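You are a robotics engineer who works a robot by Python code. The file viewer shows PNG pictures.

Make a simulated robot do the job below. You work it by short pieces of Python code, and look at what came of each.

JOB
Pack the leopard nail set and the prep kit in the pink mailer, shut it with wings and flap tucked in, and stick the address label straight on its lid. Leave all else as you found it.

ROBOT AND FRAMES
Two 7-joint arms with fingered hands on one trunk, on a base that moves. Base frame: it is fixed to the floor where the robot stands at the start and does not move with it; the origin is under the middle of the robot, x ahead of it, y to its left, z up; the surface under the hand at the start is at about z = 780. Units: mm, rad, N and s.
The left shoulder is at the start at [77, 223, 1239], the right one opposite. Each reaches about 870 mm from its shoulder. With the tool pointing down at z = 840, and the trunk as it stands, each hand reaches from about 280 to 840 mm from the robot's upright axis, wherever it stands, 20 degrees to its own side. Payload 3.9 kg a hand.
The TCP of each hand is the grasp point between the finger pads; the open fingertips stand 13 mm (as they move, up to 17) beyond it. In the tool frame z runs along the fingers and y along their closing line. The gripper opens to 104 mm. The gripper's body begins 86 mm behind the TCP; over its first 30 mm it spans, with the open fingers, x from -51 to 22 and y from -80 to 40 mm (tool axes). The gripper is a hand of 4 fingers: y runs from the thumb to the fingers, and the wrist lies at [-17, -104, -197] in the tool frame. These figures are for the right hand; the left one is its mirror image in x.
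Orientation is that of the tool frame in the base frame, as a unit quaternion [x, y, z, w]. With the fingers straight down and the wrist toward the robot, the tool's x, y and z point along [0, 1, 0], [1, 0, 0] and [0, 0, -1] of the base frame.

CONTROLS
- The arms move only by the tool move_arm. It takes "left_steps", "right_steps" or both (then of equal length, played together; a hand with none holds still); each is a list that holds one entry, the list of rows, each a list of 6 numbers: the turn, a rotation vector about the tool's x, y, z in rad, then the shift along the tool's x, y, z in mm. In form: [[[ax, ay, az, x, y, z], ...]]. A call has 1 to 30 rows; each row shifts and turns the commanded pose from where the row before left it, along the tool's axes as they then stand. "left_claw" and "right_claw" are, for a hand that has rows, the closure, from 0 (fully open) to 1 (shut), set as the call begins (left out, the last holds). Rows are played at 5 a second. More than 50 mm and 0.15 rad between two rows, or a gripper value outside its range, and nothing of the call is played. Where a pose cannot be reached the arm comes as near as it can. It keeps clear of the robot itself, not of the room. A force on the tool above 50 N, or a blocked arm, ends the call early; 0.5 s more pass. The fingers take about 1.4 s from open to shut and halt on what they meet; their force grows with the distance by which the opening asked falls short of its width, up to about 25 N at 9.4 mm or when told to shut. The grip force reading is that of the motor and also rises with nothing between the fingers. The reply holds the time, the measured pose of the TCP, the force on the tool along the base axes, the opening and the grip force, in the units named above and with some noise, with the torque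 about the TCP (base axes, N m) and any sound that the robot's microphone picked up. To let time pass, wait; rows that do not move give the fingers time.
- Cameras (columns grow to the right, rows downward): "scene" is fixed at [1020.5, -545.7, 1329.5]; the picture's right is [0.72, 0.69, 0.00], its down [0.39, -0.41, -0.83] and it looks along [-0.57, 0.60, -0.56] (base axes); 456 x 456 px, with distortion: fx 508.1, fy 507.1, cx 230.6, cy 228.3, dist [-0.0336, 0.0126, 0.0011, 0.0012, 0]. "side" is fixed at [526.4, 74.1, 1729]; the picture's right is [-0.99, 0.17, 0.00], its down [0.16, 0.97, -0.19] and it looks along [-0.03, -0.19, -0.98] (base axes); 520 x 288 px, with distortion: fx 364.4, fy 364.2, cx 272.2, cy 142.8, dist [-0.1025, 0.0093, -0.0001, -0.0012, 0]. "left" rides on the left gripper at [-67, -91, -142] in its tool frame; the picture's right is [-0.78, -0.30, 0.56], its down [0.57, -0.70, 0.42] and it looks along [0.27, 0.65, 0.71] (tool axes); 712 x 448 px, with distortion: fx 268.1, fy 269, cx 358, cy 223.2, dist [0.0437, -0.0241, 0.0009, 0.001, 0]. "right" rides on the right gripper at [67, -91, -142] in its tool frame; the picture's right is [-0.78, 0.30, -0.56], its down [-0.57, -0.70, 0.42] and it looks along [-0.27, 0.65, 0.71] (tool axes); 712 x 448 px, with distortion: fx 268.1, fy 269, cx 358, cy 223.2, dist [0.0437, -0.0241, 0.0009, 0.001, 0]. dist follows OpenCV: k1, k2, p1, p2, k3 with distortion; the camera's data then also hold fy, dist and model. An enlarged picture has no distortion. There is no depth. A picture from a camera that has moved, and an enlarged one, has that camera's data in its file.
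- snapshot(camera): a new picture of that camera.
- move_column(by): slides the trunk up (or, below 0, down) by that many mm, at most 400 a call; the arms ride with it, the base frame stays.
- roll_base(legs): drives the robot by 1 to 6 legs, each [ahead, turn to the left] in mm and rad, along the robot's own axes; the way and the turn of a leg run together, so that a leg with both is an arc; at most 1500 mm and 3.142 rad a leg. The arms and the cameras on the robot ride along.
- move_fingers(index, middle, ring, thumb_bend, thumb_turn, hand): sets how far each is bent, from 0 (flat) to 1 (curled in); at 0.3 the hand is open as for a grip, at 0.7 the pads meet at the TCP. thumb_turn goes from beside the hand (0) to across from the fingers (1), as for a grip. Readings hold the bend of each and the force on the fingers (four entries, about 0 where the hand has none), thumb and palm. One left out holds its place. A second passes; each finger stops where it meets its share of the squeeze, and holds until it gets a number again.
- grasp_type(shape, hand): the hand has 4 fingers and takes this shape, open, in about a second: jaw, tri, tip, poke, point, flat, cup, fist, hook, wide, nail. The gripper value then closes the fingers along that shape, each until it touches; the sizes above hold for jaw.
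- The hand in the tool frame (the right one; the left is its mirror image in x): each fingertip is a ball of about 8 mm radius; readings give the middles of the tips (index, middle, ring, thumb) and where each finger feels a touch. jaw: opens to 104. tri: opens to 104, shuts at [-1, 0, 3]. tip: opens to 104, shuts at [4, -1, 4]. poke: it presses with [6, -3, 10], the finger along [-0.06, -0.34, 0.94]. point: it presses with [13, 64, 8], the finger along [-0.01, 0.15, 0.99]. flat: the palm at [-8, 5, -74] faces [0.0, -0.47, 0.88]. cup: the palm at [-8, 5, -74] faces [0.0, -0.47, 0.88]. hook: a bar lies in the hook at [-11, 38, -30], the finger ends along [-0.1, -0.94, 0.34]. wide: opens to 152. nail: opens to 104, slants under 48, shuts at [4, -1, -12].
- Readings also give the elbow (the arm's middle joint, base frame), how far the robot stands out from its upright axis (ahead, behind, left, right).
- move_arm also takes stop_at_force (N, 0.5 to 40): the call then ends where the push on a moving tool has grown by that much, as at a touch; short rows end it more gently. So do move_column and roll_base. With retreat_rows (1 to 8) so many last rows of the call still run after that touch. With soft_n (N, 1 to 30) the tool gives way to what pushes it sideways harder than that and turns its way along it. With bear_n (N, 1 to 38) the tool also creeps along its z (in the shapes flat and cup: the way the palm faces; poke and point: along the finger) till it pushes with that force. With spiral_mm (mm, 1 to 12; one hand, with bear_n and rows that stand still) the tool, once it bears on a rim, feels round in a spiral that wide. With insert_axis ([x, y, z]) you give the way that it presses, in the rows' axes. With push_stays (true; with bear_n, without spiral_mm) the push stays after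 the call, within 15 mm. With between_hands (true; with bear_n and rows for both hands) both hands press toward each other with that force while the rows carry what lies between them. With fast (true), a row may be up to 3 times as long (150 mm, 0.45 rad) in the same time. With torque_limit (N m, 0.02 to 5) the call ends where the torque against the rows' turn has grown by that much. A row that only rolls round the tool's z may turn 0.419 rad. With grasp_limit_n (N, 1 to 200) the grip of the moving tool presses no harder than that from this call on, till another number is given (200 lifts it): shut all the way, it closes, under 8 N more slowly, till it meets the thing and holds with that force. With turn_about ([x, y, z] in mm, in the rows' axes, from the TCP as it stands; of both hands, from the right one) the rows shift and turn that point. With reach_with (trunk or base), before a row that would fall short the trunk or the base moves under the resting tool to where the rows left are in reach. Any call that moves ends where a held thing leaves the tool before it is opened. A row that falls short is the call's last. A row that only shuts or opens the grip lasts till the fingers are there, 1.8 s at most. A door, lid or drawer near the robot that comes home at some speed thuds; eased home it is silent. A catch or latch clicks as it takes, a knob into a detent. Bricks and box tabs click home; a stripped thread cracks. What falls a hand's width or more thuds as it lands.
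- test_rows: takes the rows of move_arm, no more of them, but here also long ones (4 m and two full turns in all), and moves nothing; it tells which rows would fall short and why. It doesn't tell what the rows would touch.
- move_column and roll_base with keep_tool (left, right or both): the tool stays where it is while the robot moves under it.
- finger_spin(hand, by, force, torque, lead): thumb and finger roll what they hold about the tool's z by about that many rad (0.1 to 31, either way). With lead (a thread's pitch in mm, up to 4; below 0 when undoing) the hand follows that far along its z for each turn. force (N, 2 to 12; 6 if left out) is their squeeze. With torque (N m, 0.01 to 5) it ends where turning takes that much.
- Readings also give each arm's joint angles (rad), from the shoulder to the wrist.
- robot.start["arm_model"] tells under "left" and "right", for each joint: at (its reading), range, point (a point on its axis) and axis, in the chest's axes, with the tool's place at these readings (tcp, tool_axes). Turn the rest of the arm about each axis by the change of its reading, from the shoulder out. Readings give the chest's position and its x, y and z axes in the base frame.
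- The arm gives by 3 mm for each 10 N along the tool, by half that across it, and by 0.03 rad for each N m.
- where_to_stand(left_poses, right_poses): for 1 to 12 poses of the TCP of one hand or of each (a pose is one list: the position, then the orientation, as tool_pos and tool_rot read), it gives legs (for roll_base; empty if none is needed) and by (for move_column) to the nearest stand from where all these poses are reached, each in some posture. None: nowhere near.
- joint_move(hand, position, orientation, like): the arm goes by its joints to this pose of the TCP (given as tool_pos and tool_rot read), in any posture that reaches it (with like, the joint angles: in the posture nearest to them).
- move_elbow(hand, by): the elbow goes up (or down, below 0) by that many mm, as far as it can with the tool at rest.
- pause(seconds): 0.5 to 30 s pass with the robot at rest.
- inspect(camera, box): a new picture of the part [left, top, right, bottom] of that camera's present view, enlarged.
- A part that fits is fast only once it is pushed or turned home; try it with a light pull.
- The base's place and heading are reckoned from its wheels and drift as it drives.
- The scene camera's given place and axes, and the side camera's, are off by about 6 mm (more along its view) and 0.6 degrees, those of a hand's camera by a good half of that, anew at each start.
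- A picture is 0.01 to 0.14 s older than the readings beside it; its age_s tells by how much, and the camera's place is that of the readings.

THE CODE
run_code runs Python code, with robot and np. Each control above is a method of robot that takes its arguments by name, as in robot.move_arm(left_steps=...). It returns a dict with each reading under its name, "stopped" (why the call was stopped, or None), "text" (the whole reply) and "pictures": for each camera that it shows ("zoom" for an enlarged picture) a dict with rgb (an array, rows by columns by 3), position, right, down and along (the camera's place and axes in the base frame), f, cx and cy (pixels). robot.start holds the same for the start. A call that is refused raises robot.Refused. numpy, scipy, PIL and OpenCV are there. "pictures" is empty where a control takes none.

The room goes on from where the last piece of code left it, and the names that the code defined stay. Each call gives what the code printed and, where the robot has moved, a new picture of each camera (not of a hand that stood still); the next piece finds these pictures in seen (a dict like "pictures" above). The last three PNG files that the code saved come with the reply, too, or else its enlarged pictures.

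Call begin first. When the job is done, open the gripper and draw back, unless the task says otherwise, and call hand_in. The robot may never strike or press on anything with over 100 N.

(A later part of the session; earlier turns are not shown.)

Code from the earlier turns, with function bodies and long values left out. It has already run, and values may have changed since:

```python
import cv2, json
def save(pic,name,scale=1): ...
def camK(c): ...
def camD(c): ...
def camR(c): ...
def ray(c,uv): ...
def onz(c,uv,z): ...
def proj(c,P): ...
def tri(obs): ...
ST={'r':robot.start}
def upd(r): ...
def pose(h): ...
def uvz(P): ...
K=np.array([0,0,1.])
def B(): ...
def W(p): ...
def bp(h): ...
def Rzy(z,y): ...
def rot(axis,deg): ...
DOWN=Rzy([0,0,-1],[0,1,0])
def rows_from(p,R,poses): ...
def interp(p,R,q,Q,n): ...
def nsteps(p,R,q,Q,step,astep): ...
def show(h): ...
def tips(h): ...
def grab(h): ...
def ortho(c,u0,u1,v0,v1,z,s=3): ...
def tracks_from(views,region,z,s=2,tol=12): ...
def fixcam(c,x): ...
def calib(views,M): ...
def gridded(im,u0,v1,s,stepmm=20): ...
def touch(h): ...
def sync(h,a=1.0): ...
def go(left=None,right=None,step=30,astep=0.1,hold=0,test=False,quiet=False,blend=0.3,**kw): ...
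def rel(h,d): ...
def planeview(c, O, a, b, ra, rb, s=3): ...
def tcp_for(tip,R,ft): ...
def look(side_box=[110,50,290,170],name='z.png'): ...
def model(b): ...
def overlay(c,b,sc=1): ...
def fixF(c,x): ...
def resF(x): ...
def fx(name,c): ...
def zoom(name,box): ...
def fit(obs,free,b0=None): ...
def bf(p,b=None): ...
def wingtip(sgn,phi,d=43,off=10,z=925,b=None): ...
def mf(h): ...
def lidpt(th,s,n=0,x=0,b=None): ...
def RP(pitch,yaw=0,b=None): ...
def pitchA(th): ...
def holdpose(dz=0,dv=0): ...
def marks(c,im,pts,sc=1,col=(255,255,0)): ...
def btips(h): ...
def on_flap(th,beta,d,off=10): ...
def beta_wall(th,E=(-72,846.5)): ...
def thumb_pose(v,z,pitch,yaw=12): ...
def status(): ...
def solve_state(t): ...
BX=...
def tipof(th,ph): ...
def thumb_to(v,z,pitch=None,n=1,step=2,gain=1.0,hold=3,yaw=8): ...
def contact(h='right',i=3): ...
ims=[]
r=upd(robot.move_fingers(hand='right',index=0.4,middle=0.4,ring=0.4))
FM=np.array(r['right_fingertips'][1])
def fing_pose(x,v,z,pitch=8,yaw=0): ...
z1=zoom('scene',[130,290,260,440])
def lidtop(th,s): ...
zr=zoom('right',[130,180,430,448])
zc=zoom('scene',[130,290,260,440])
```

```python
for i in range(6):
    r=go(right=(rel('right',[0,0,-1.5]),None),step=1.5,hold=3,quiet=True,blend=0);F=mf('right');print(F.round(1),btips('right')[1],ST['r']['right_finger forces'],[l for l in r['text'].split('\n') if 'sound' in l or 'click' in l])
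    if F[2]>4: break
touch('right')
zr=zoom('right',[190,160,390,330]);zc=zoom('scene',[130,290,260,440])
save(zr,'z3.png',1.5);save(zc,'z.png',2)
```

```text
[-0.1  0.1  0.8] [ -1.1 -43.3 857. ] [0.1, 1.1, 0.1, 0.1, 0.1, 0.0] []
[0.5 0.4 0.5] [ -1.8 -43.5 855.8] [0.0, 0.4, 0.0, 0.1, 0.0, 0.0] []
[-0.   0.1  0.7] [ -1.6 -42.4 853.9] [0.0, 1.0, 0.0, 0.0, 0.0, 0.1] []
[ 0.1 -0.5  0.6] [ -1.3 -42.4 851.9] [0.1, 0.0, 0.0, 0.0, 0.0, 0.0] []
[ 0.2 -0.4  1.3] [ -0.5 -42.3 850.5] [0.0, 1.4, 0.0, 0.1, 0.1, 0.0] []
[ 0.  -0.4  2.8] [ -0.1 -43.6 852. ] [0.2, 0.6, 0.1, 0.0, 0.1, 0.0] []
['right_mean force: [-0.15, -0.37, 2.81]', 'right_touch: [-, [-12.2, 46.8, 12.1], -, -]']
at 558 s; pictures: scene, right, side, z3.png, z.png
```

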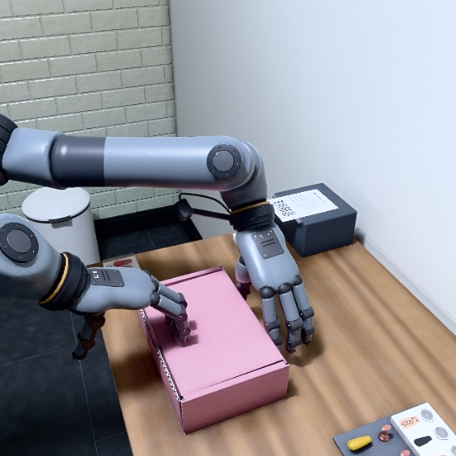

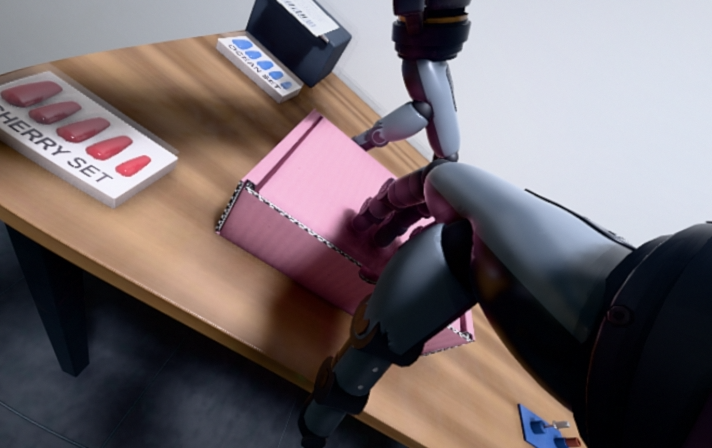

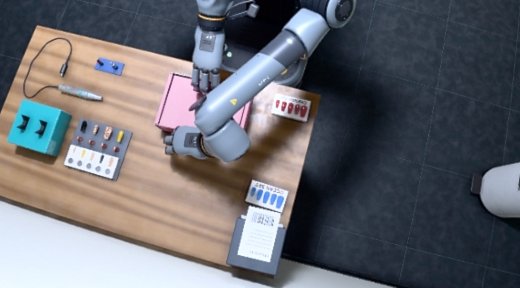

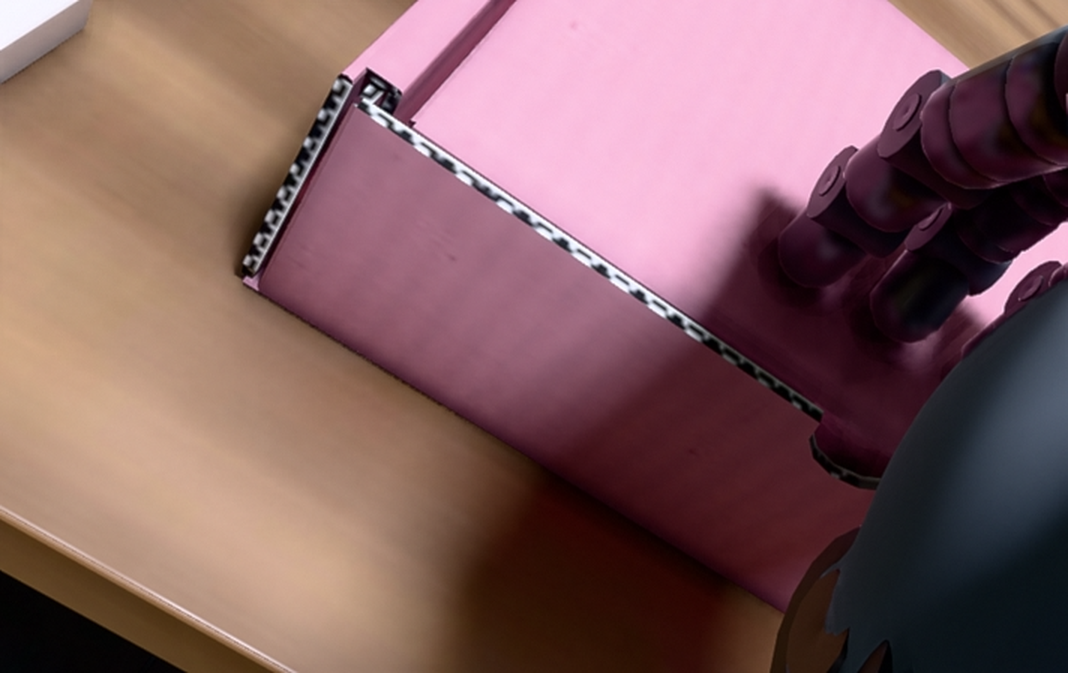

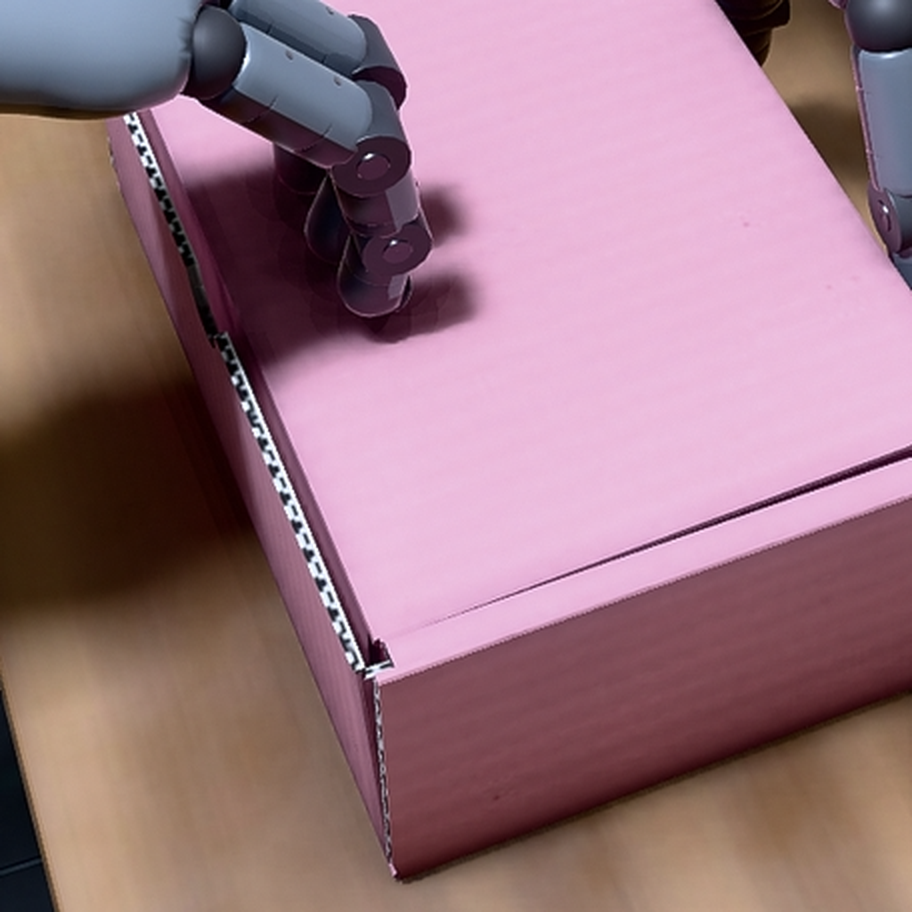

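```python
upd(robot.pause(seconds=6));print(mf('right').round(1))
go(right=(rel('right',[0,0,25]),None),step=5,hold=3,blend=0.5,quiet=True)
z1=zoom('scene',[130,290,260,440])
UX=24
r=upd(robot.move_fingers(hand='right',thumb_bend=0.2));TH=np.array(r['right_fingertips'][3]);print(TH)
go(right=[thumb_pose(-110,865,22,4),thumb_pose(-95,836,22,4)],step=8,hold=2,blend=0.6);status();print(btips('right'))
go(right=thumb_pose(-80,836,22,4),step=1.2,stop_at_force=3);status();print(contact())
save(z1,'z2.png',1.5)
save(zoom('right',[110,180,410,420]),'z3.png',1.5);save(zoom('scene',[130,290,260,440]),'z.png',1.5)
```

```text
[0.1 0.2 2.5]
[  0.6 -67.5  -1.4]
right pos [ 11.6 -33.4 860.1] z [-0.04  0.37 -0.93] y [-0.1   0.92  0.37] F [-0.2 -0.4 -0.9] w 99.8 g 0.0 ff [0.0, 0.0, 0.0, 0.1, 0.2, 0.1] q [ 0.17  0.44 -1.    1.88 -0.56 -1.06  1.21]
R [ 0.1 -0.2 -0.4] thumb [ 24.9 -96.1 836.1] [0.6, -67.5, -1.4] [0.0, 0.0, 0.0, 0.1, 0.2, 0.1] L [-0.2 -0.3 -0.4] [0.1, 0.0, 0.1, 0.1, 0.1, 0.0]
[[  7.3   9.8 873.4]
 [ 29.6  13.  873.5]
 [ 51.7  12.7 877.9]
 [ 24.9 -96.1 836.1]]
STOPPED: stopped in row 14 (right hand): the force on the tool changed by as much as was asked; the commanded pose now lies on the row's line, as far along as the tool got
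right pos [  8.5 -18.2 859.4] z [-0.03  0.37 -0.93] y [-0.1   0.92  0.37] F [-0.8 -0.7  0. ] w 98.2 g 0.2 ff [0.0, 0.0, 0.0, 0.0, 0.0, 0.0] q [ 0.2   0.42 -0.99  1.84 -0.53 -1.04  1.19]
R [-0.8 -0.7  0. ] thumb [ 21.9 -79.7 835.7] [0.9, -66.3, -1.0] [0.0, 0.0, 0.0, 0.0, 0.0, 0.0] L [-0.6  0.5  0.3] [0.1, 0.0, 0.1, 0.0, 0.3, 0.0]
None
at 577 s; pictures: scene, right, side, z2.png, z3.png, z.png
```

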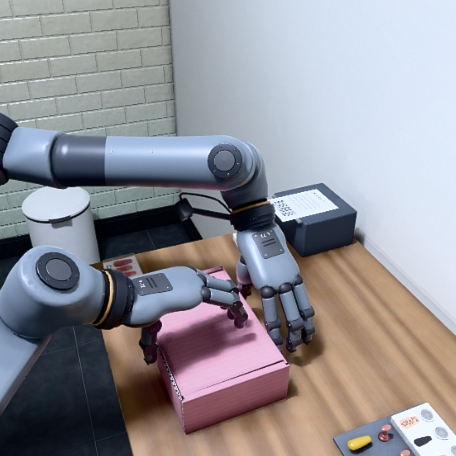

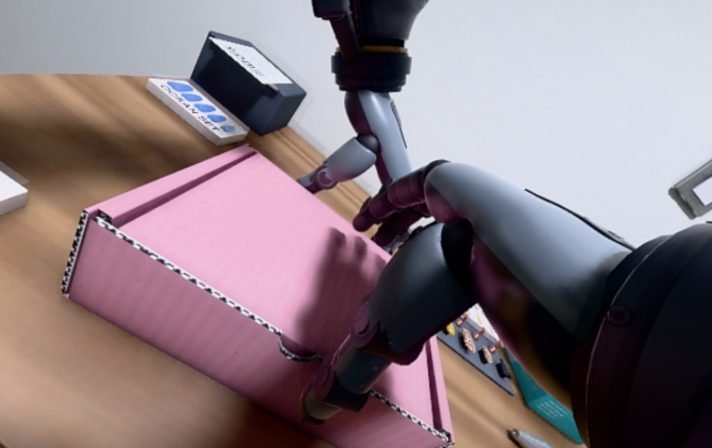

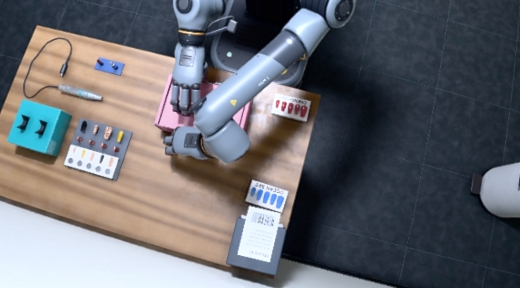

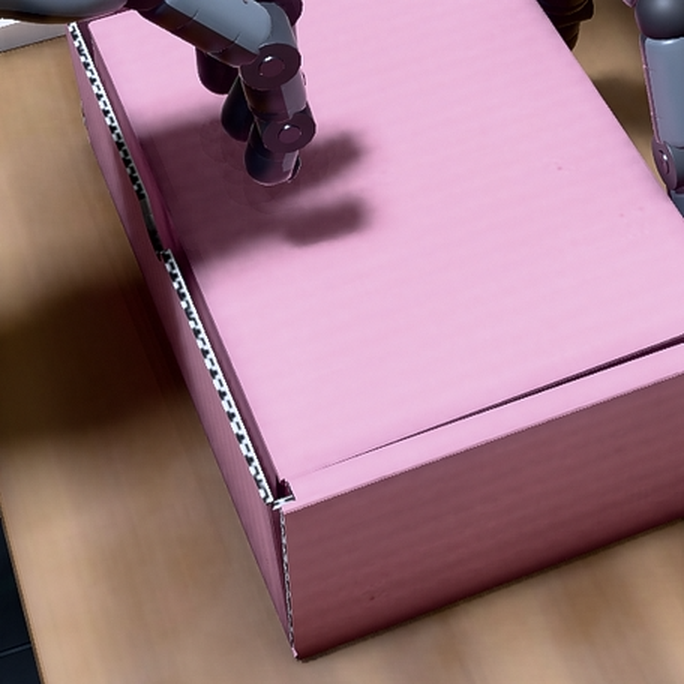

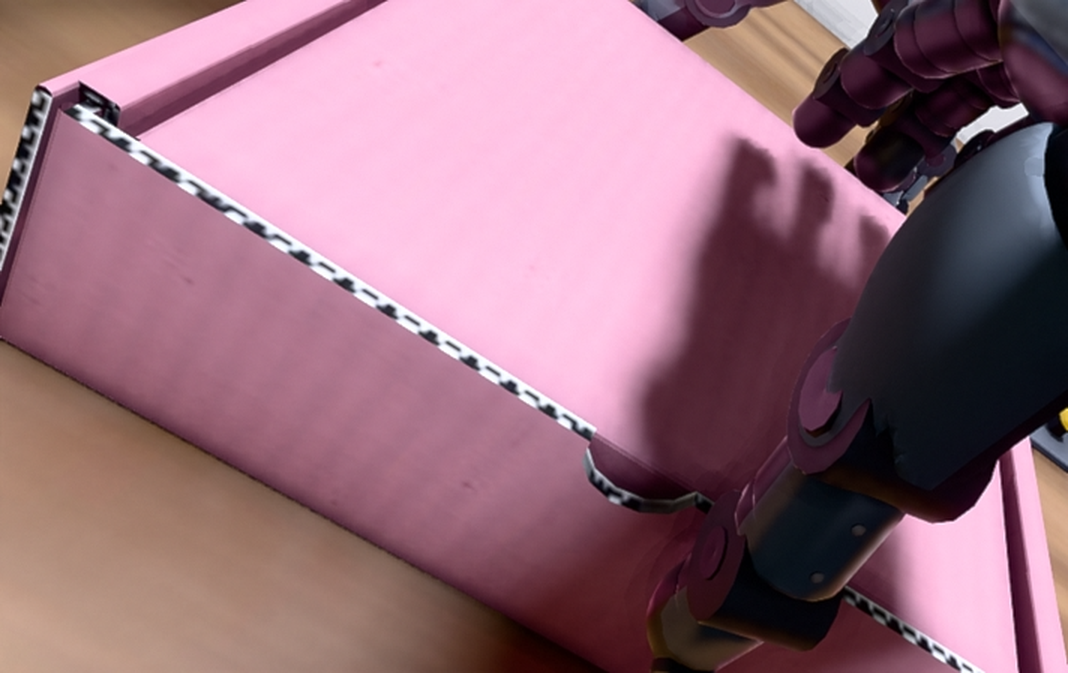

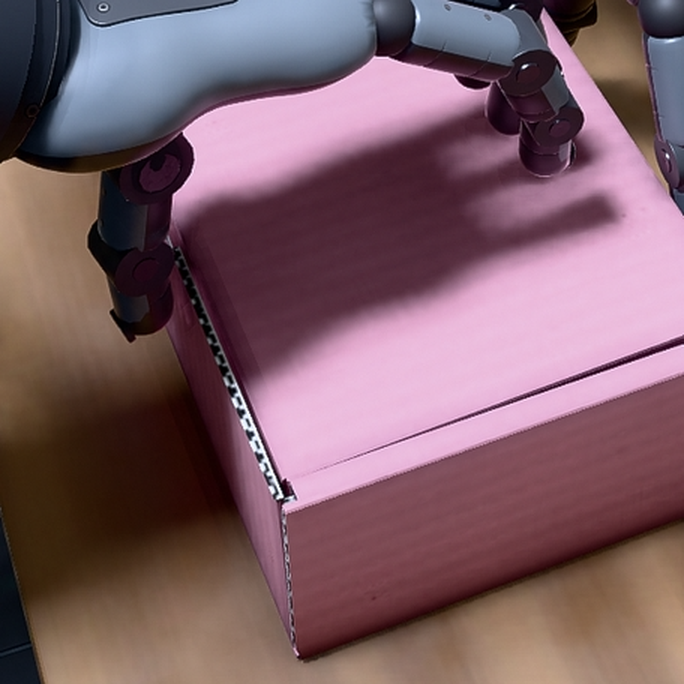

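```python
for i in range(6):
    go(right=(rel('right',rot(K,BX['yaw'])@np.array([0,2,0])),None),step=1,hold=3,quiet=True,blend=0);status()
    if np.linalg.norm(mf('right'))>5: break
z1=zoom('scene',[160,360,220,440])
upd(robot.pause(seconds=3))
go(right=(rel('right',[0,-25,0]),None),step=4,hold=3,blend=0.5,quiet=True)
save(np.hstack([z1['rgb'],zoom('scene',[160,360,220,440])['rgb']]),'z.png',1.5)
save(zoom('right',[90,160,390,400]),'z3.png',1.5)
```

```text
R [ 0.4 -3.   0.3] thumb [ 22.4 -79.  835.6] [1.4, -67.9, -1.6] [0.0, 0.0, 0.0, 0.1, 0.0, 0.0] L [-0.4  3.  -0.2] [0.2, 0.0, 0.0, 0.1, 0.4, 0.0]
R [ 0.1 -2.6  0.5] thumb [ 21.8 -76.7 837.6] [1.7, -66.0, -2.1] [0.1, 0.0, 0.0, 0.0, 1.8, 0.0] L [-0.3  2.6 -0.3] [1.7, 0.0, 0.1, 0.0, 0.8, 0.0]
R [ 0.  -0.6 -0. ] thumb [ 24.3 -79.6 834.3] [-0.7, -71.1, -3.2] [0.0, 0.0, 0.0, 0.0, 0.2, 0.0] L [0.1 0.4 0. ] [0.3, 0.0, 0.0, 0.0, 0.1, 0.1]
R [ 0.3 -1.4 -0. ] thumb [ 22.4 -79.2 835.5] [1.1, -72.4, -3.5] [0.0, 0.1, 0.0, 0.0, 1.4, 0.0] L [-0.1  1.  -0.2] [0.8, 0.1, 0.1, 0.1, 0.2, 0.0]
R [ 0.2 -2.6  0.2] thumb [ 21.8 -78.4 835.1] [1.0, -73.4, -3.7] [0.0, 0.1, 0.0, 0.1, 2.7, 0.0] L [-0.1  2.5 -0.2] [1.7, 0.0, 0.0, 0.0, 0.8, 0.0]
R [ 0.4 -3.9  0.2] thumb [ 23.4 -78.5 835.5] [-0.6, -73.8, -4.5] [0.1, 0.0, 0.1, 0.0, 3.6, 0.0] L [-0.6  3.1 -0.2] [1.8, 0.0, 0.1, 0.0, 1.7, 0.0]
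at 593 s; pictures: scene, right, side, z.png, z3.png
```

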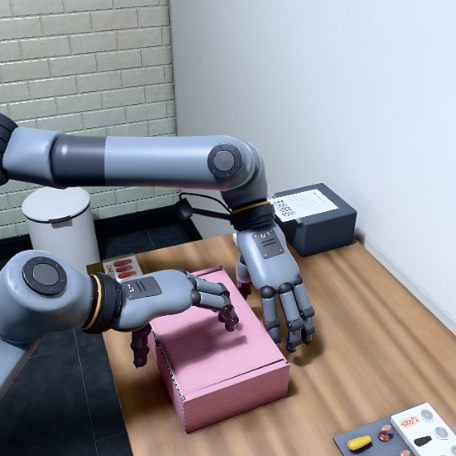

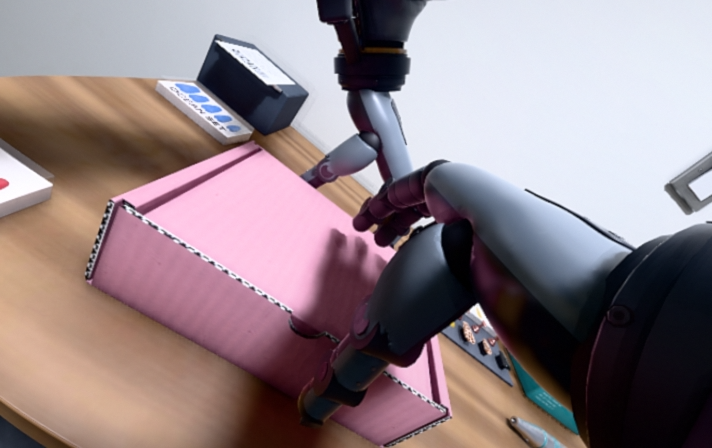

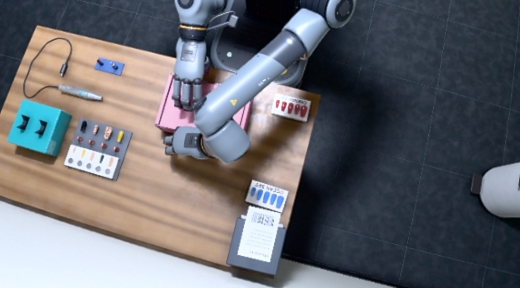

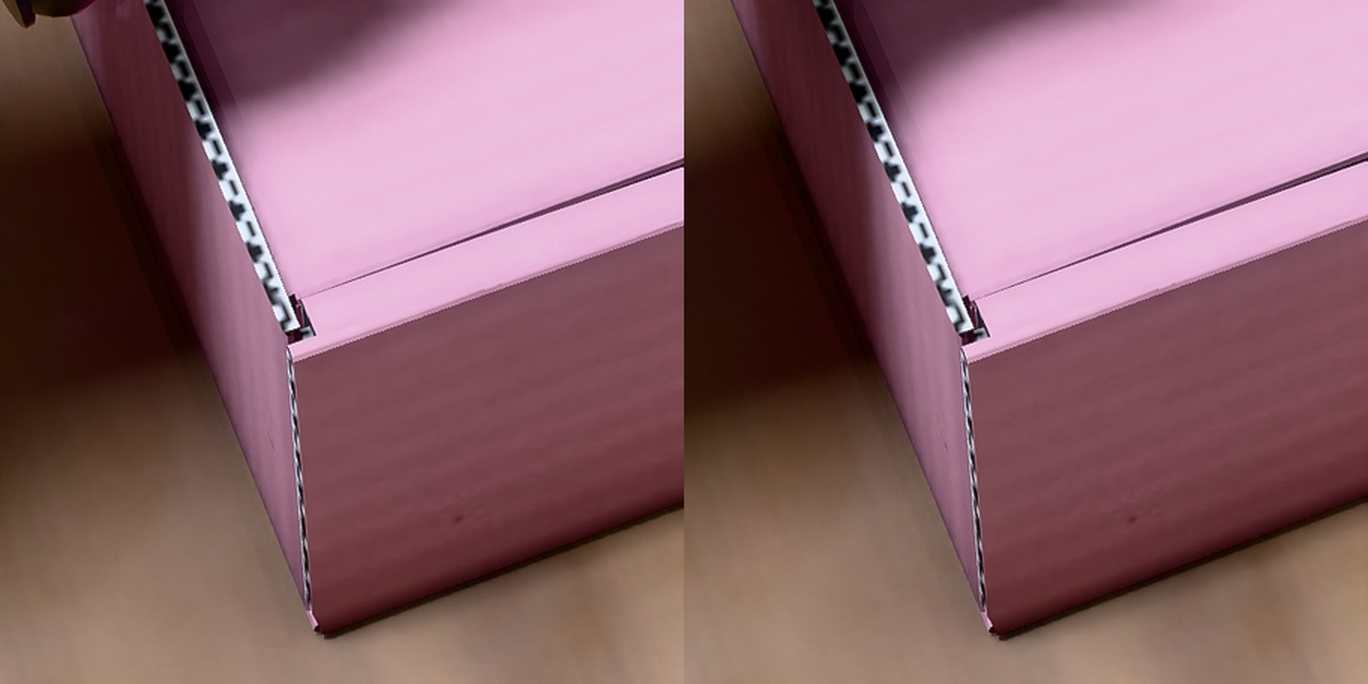

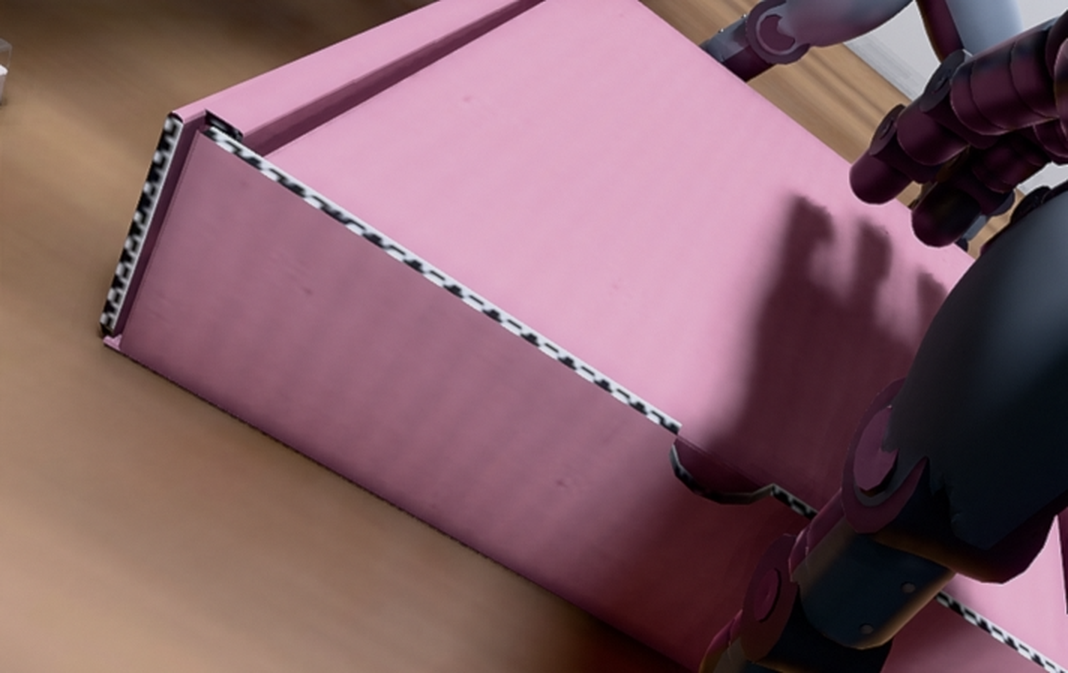

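```python
BX=dict(BX,lid=-1.3,fl=90,wl=90,wr=90)
go(right=[(rel('right',[0,-10,50]),None),([190,-50,950],RP(10,15))],step=20,quiet=True)
sync('left')
go(left=[(rel('left',[0,10,0]),None),(rel('left',[0,12,90]),None),([-200,90,950],rot(K,-40)@DOWN),([-285,130,920],DOWN)],step=15,hold=2)
c=fx('left',grab('left'))
save(zoom('left',[330,60,590,300]),'z3.png',1.5)
save(overlay(zoom('scene',[110,230,330,450]),BX,1.5),'z.png')
save(zoom('scene',[245,170,365,290]),'z2.png',1.5)
```

```text
left pos [-286.   132.   920.1] z [ 0.  0. -1.] y [0. 1. 0.] F [ 0.5  0.1 -0.3] w 100.6 g 0.2 ff [0.0, 0.0, 0.0, 0.1, 0.1, 0.0] q [ 0.43  0.45 -0.17  1.58  0.34 -1.29  0.32]
at 602 s; pictures: scene, right, left, side, z3.png, z.png, z2.png
```

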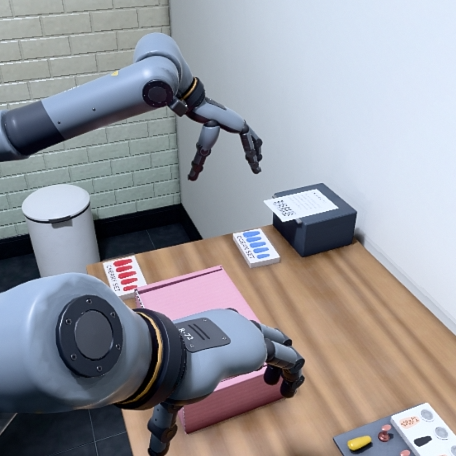

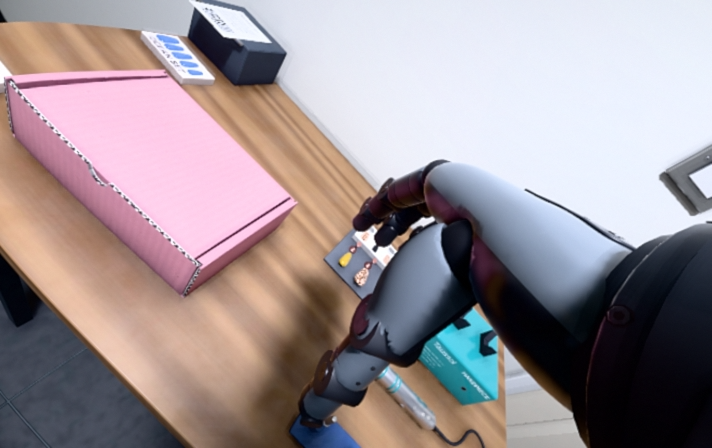

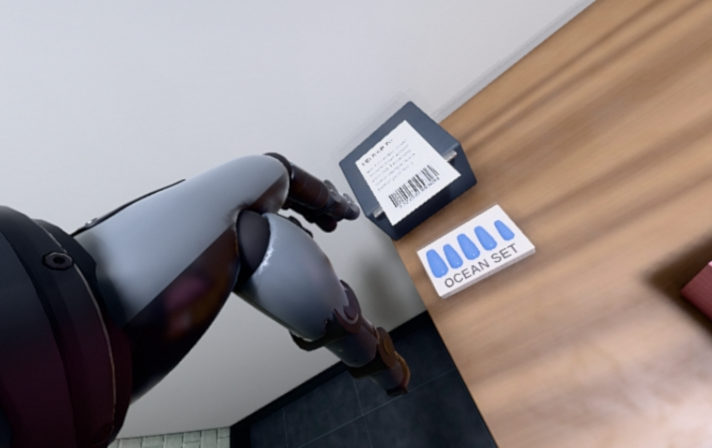

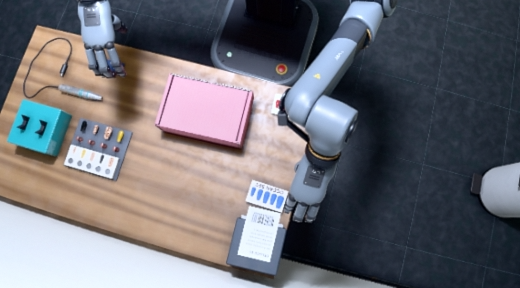

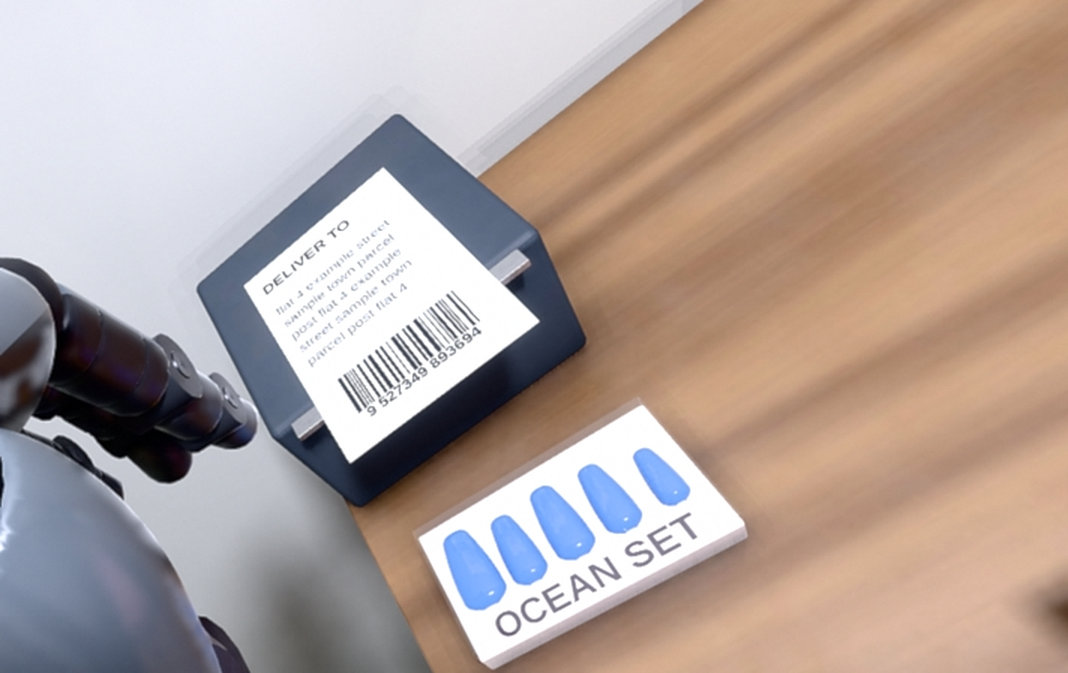

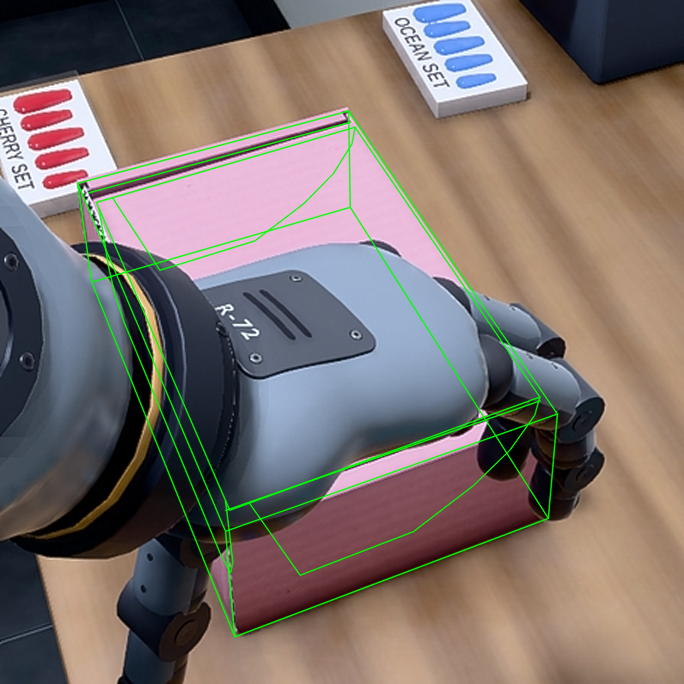

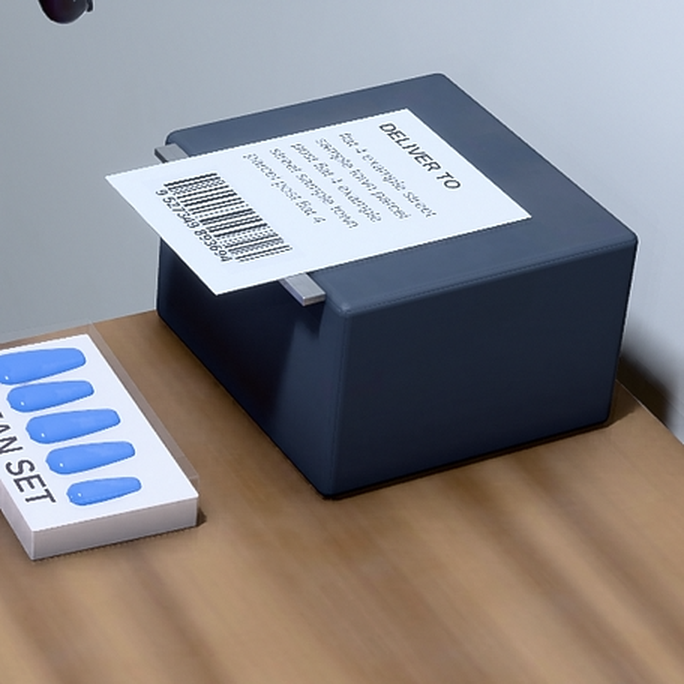

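```python
status()
cs=zoom('scene',[245,170,365,290]); save(cs,'sc.png',1)
```

```text
R [ 0.  -0.2  0.2] thumb [ 217.8 -121.9  941.5] [0.9, -71.6, -4.5] [0.0, 0.0, 0.0, 0.0, 0.1, 0.0] L [-0.2 -0.   0.4] [0.1, 0.0, 0.0, 0.1, 0.0, 0.1]
at 602 s; pictures: sc.png
```

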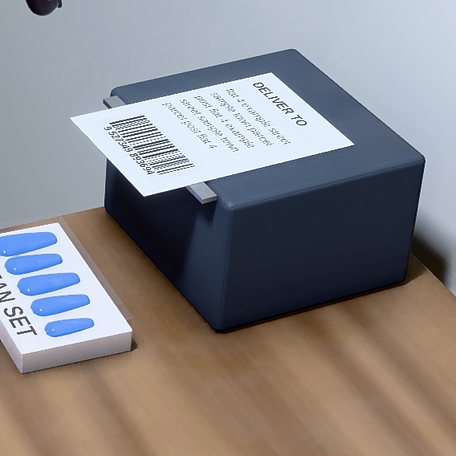

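```python
r=robot.snapshot(camera='scene'); c0=fx('scene',r['pictures']['scene']); save(c0,'s0.png',2)
r=robot.snapshot(camera='side'); c1=fx('side',r['pictures']['side']); save(c1,'s1.png',2)
cl=fx('left',grab('left')); save(cl,'l.png',1.5)
for n,c in (('side',c1),('left',cl),('scene',cs)):
    print(n,[np.round(proj(c,W(p)),0) for p in ([-266,207,851],[-188,207,851],[-188,323,851],[-266,323,851])])
print(ST['r']['text'])
```

```text
side [array([[281., 215.]]), array([[249., 207.]]), array([[236., 255.]]), array([[268., 264.]])]
left [array([[389., 221.]]), array([[457., 173.]]), array([[406., 117.]]), array([[356., 159.]])]
scene [array([[ 75., 126.]]), array([[145., 205.]]), array([[361., 156.]]), array([[280.,  83.]])]
time_s: 603.0
left_tool_pos: [438.5, 43.1, 920.2]
left_tool_rot: [0.211, 0.978, 0.0, 0.0]
left_force: [0.2, 0.1, -0.1]
left_mean force: [-0.23, -0.02, -0.19]
left_wrist_torque: [-0.01, -0.04, 0.02]
left_grip_width: 100.6
left_grasp_force: 0.0
left_shape: jaw
left_bend: [0.33, 0.3, 0.3, 0.32, 0.98]
left_finger forces: [0.0, 0.0, 0.1, 0.1, 0.1, 0.1]
left_fingertips: [[-11.5, 55.0, 4.5], [11.6, 59.0, 4.2], [34.8, 59.7, 0.9], [0.0, -59.9, 1.0]]
left_joint angles: [0.431, 0.447, -0.168, 1.576, 0.335, -1.29, 0.316]
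left_elbow: [213.0, -338.0, 1020.6]
right_tool_pos: [799.8, -315.9, 949.6]
right_tool_rot: [0.06, 0.994, 0.088, 0.003]
right_force: [0.5, 0.3, 0.5]
right_mean force: [0.06, 0.38, 0.06]
right_wrist_torque: [0.01, -0.01, 0.0]
right_grip_width: 103.8
right_grasp_force: 0.0
right_shape: fingers
right_bend: [0.4, 0.4, 0.4, 0.15, 0.96]
right_finger forces: [0.0, 0.0, 0.0, 0.1, 0.1, 0.0]
right_fingertips: [[10.7, 45.6, 4.0], [-11.7, 47.1, 4.6], [-33.8, 47.0, -0.1], [0.9, -71.6, -4.5]]
right_joint angles: [0.044, 1.073, -0.513, 2.353, 0.389, -0.962, 0.742]
right_elbow: [885.1, -789.8, 1096.3]
trunk travel left (down, up): [-695.0, 245.0]
robot x, y, heading: [414.2, -688.5, 1.125]
stands out: [741.0, 235.0, 403.0, 547.0]
chest position: [414.8, -684.2, 1243.0]
chest axes: [[0.4347, 0.9006, -0.0001], [-0.9006, 0.4347, 0.0], [0.0001, 0.0001, 1.0]]
at 603 s; pictures: scene, side, s0.png, s1.png, l.png
```

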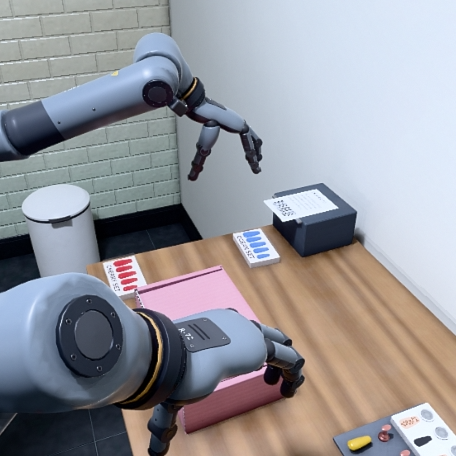

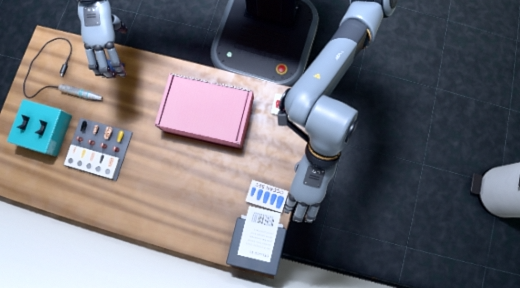

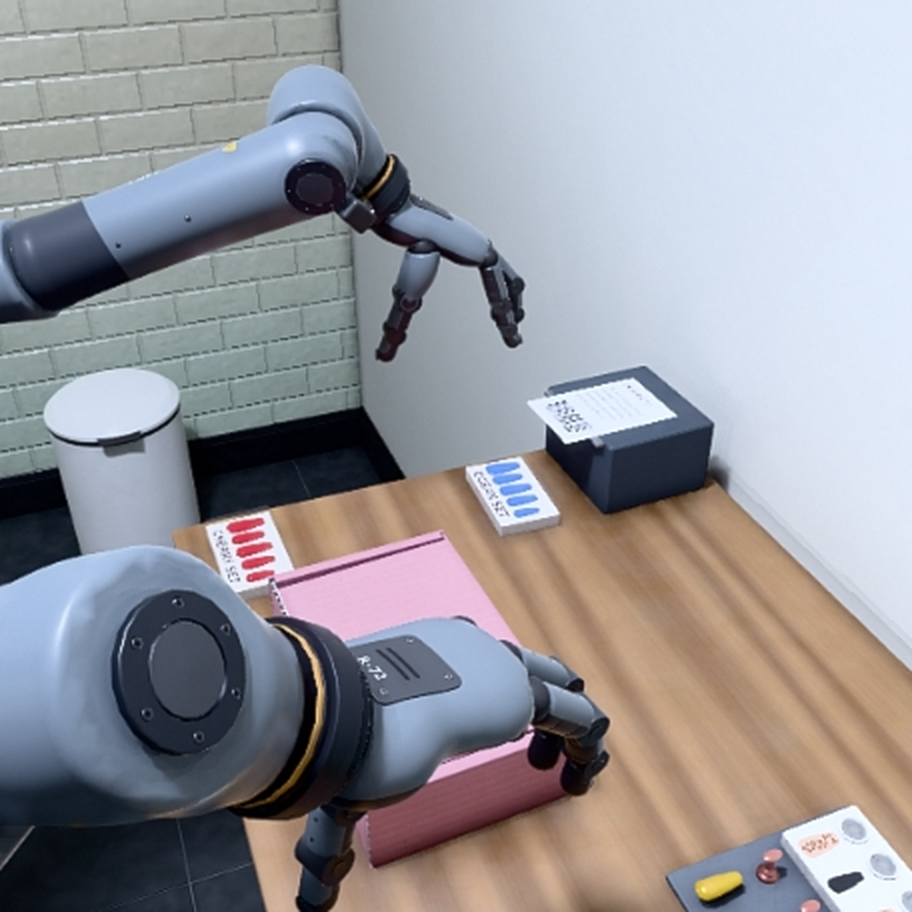

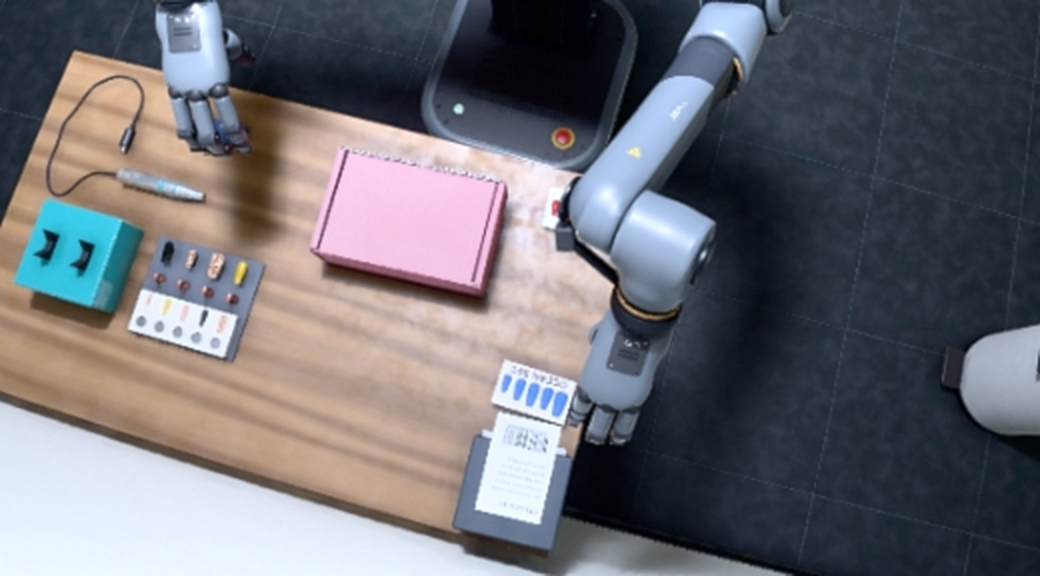

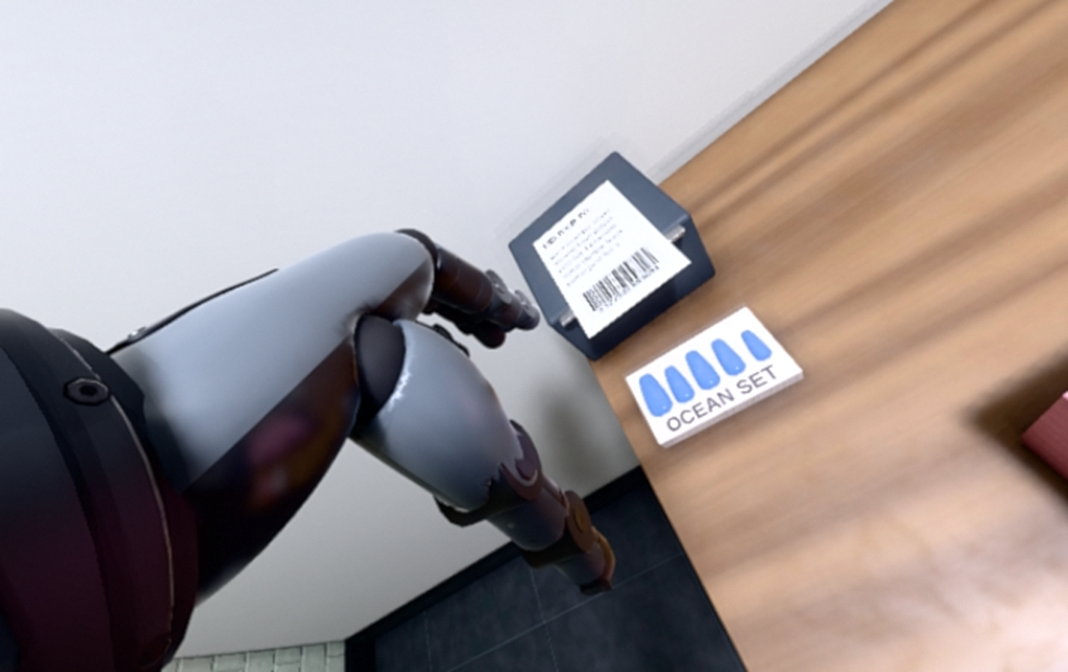

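```python
zl=zoom('left',[320,85,500,265]); save(zl,'zl.png',1.5)
zs=zoom('side',[210,190,300,280]); save(zs,'zs.png',2)
save(cs,'sc.png',2)
print(zl['rgb'].shape,zs['rgb'].shape)
def corners(c,seed,thr=None):
    g=cv2.cvtColor(c['rgb'],cv2.COLOR_RGB2GRAY)
    return g
for n,c in (('side',zs),('left',zl),('scene',cs)):
    print(n,[np.round(proj(c,W(p))[0],0) for p in ([-266,207,851],[-188,207,851],[-188,323,851],[-266,323,851])])
```

```text
(449, 712, 3) (289, 520, 3)
side [array([341.,  79.]), array([242.,  52.]), array([200., 206.]), array([301., 234.])]
left [array([305., 339.]), array([474., 219.]), array([348.,  80.]), array([223., 182.])]
scene [array([ 75., 126.]), array([145., 205.]), array([361., 156.]), array([280.,  83.])]
at 603 s; pictures: zl.png, zs.png, sc.png
```

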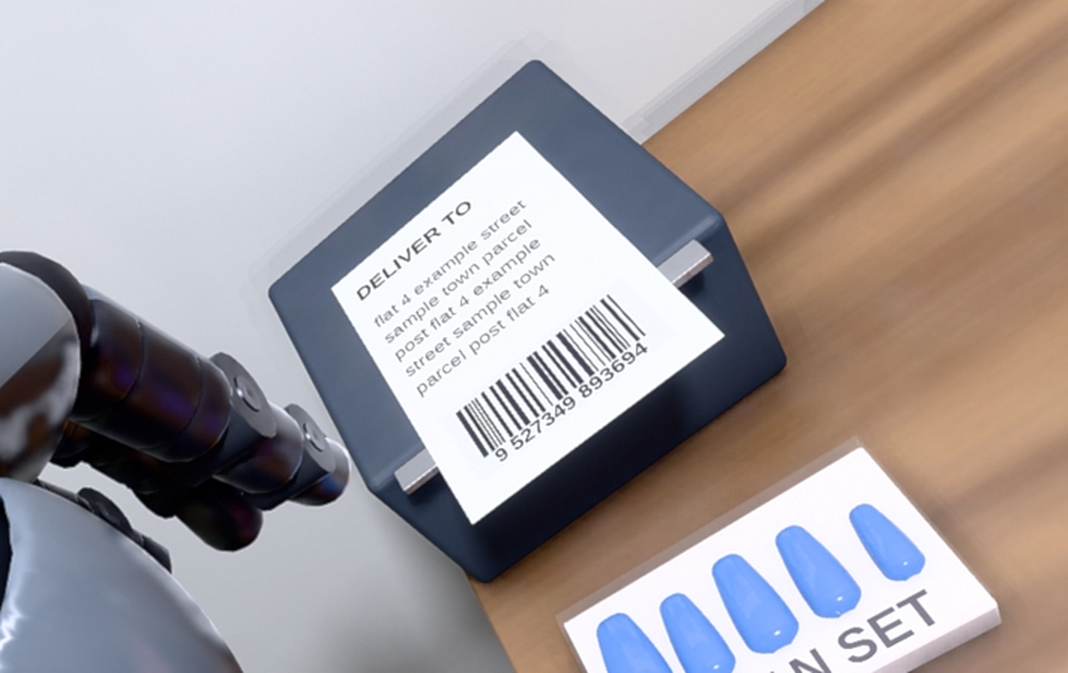

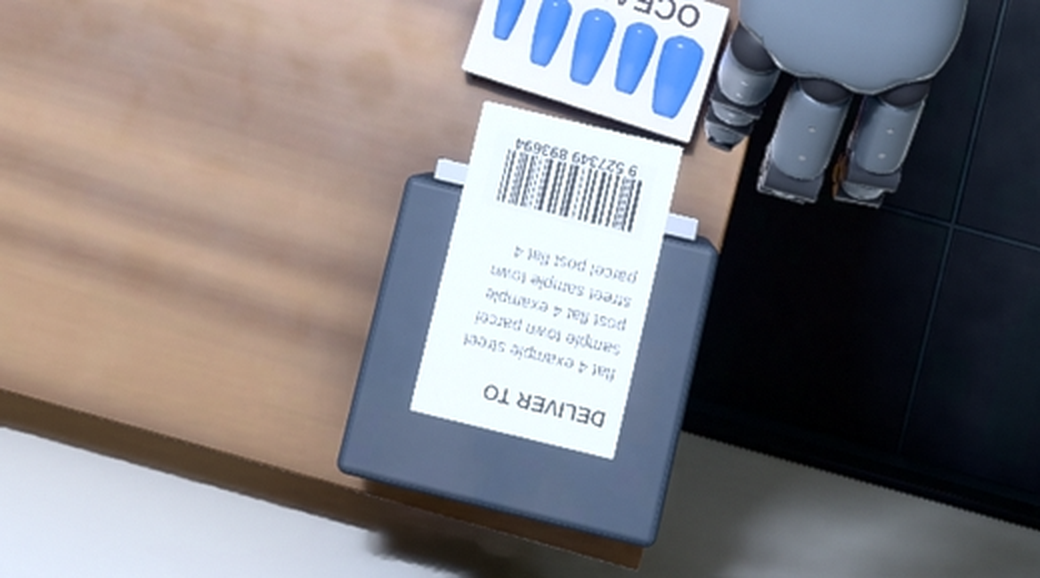

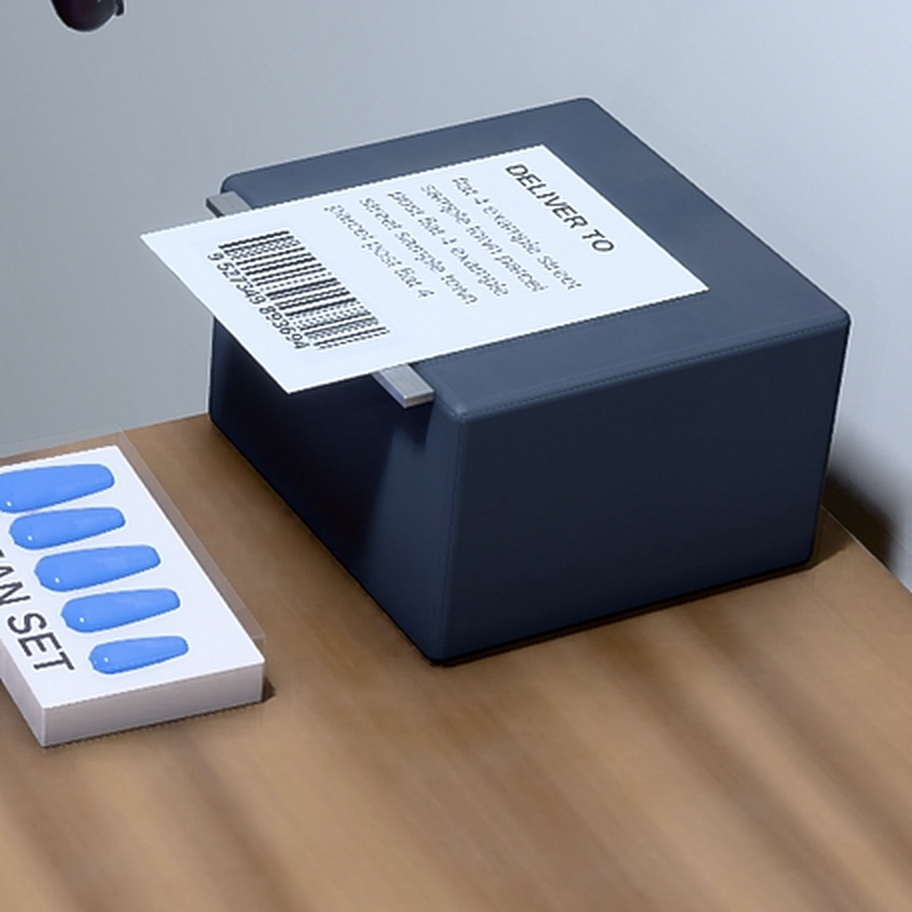

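```python
def px(p,s): return ((p[0]+0.5)/s-0.5,(p[1]+0.5)/s-0.5)
Lp=[(472,525),(725,336),(516,131),(331,289),(406,490),(711,254)]
Sp=[(682,146),(483,101),(410,411),(614,460),(697,219),(439,159)]
Cp=[(140,237),(288,392),(709,288),(543,145),(206,199),(406,400)]
LB=[]
for a,b,c_ in zip(Lp,Sp,Cp):
    P,e=tri([(zl,px(a,1.5)),(zs,px(b,2)),(cs,px(c_,2))]); 
    P2,e2=tri([(zs,px(b,2)),(cs,px(c_,2))]); P3,e3=tri([(zl,px(a,1.5)),(cs,px(c_,2))])
    print(np.round(uvz(P),1),e,np.round(uvz(P2),1),e2,np.round(uvz(P3),1),e3); LB.append(uvz(P))
LB=np.array(LB)
print([round(np.linalg.norm(LB[i]-LB[(i+1)%4]),1) for i in range(4)])
print(robot.start['arm_model']['left'])
```

```text
[-264.4  201.5  854.6] [3.5, 0.8, 3.0] [-263.9  202.7  857.5] [0.4, 0.4] [-264.   200.6  855.3] [3.2, 3.2]
[-187.3  204.5  854.3] [3.4, 1.2, 2.6] [-187.2  205.6  856.8] [0.1, 0.1] [-187.1  203.3  855.1] [2.9, 2.9]
[-192.   320.8  853.9] [2.5, 0.7, 2.2] [-191.7  321.   856.5] [0.0, 0.0] [-192.1  320.1  854.2] [2.3, 2.3]
[-269.4  318.4  853.9] [2.8, 0.6, 2.7] [-268.6  318.6  857. ] [0.4, 0.4] [-269.9  318.6  853.6] [2.7, 2.7]
[-276.8  226.   853.4] [3.5, 1.0, 2.9] [-276.3  226.9  856.5] [0.1, 0.1] [-276.4  224.8  854.2] [3.1, 3.1]
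[-176.6  229.8  852.7] [3.0, 0.9, 2.3] [-176.9  230.8  854.8] [0.1, 0.1] [-176.1  228.7  853.5] [2.6, 2.6]
[np.float64(77.2), np.float64(116.4), np.float64(77.4), np.float64(117.0)]
{'at': [0.37333, 0.22061, -0.39759, 2.33857, 0.04381, -2.0101, 0.55973], 'range': [[-1.15192, 2.96706], [-0.40143, 2.56563], [-2.56563, 2.56563], [0.03491, 2.51327], [-2.86234, 2.86234], [-2.00713, 2.00713], [-3.00197, 3.00197]], 'point': [[69.8, 153.6, 0.1], [77.3, 222.7, 1.4], [108.9, 239.9, -77.5], [207.7, 265.9, -254.8], [272.0, 207.9, -182.1], [380.8, 148.6, 23.2], [413.9, 148.6, -20.7]], 'axis': [[0.0, -0.9554, -0.2955], [0.9311, -0.1078, 0.3486], [-0.3637, -0.1985, 0.9101], [-0.3871, -0.8565, -0.3415], [-0.357, 0.4807, -0.8009], [-0.4239, -0.8474, -0.3196], [-0.6015, -0.0004, 0.7989]], 'slides': [False, False, False, False, False, False, False], 'tcp': [485.2, 131.9, -173.3], 'tool_axes': [[-0.0003, 1.0, 0.0002], [1.0, 0.0003, -0.0004], [-0.0004, 0.0002, -1.0]]}
at 603 s; pictures: none, as the robot has not moved
```

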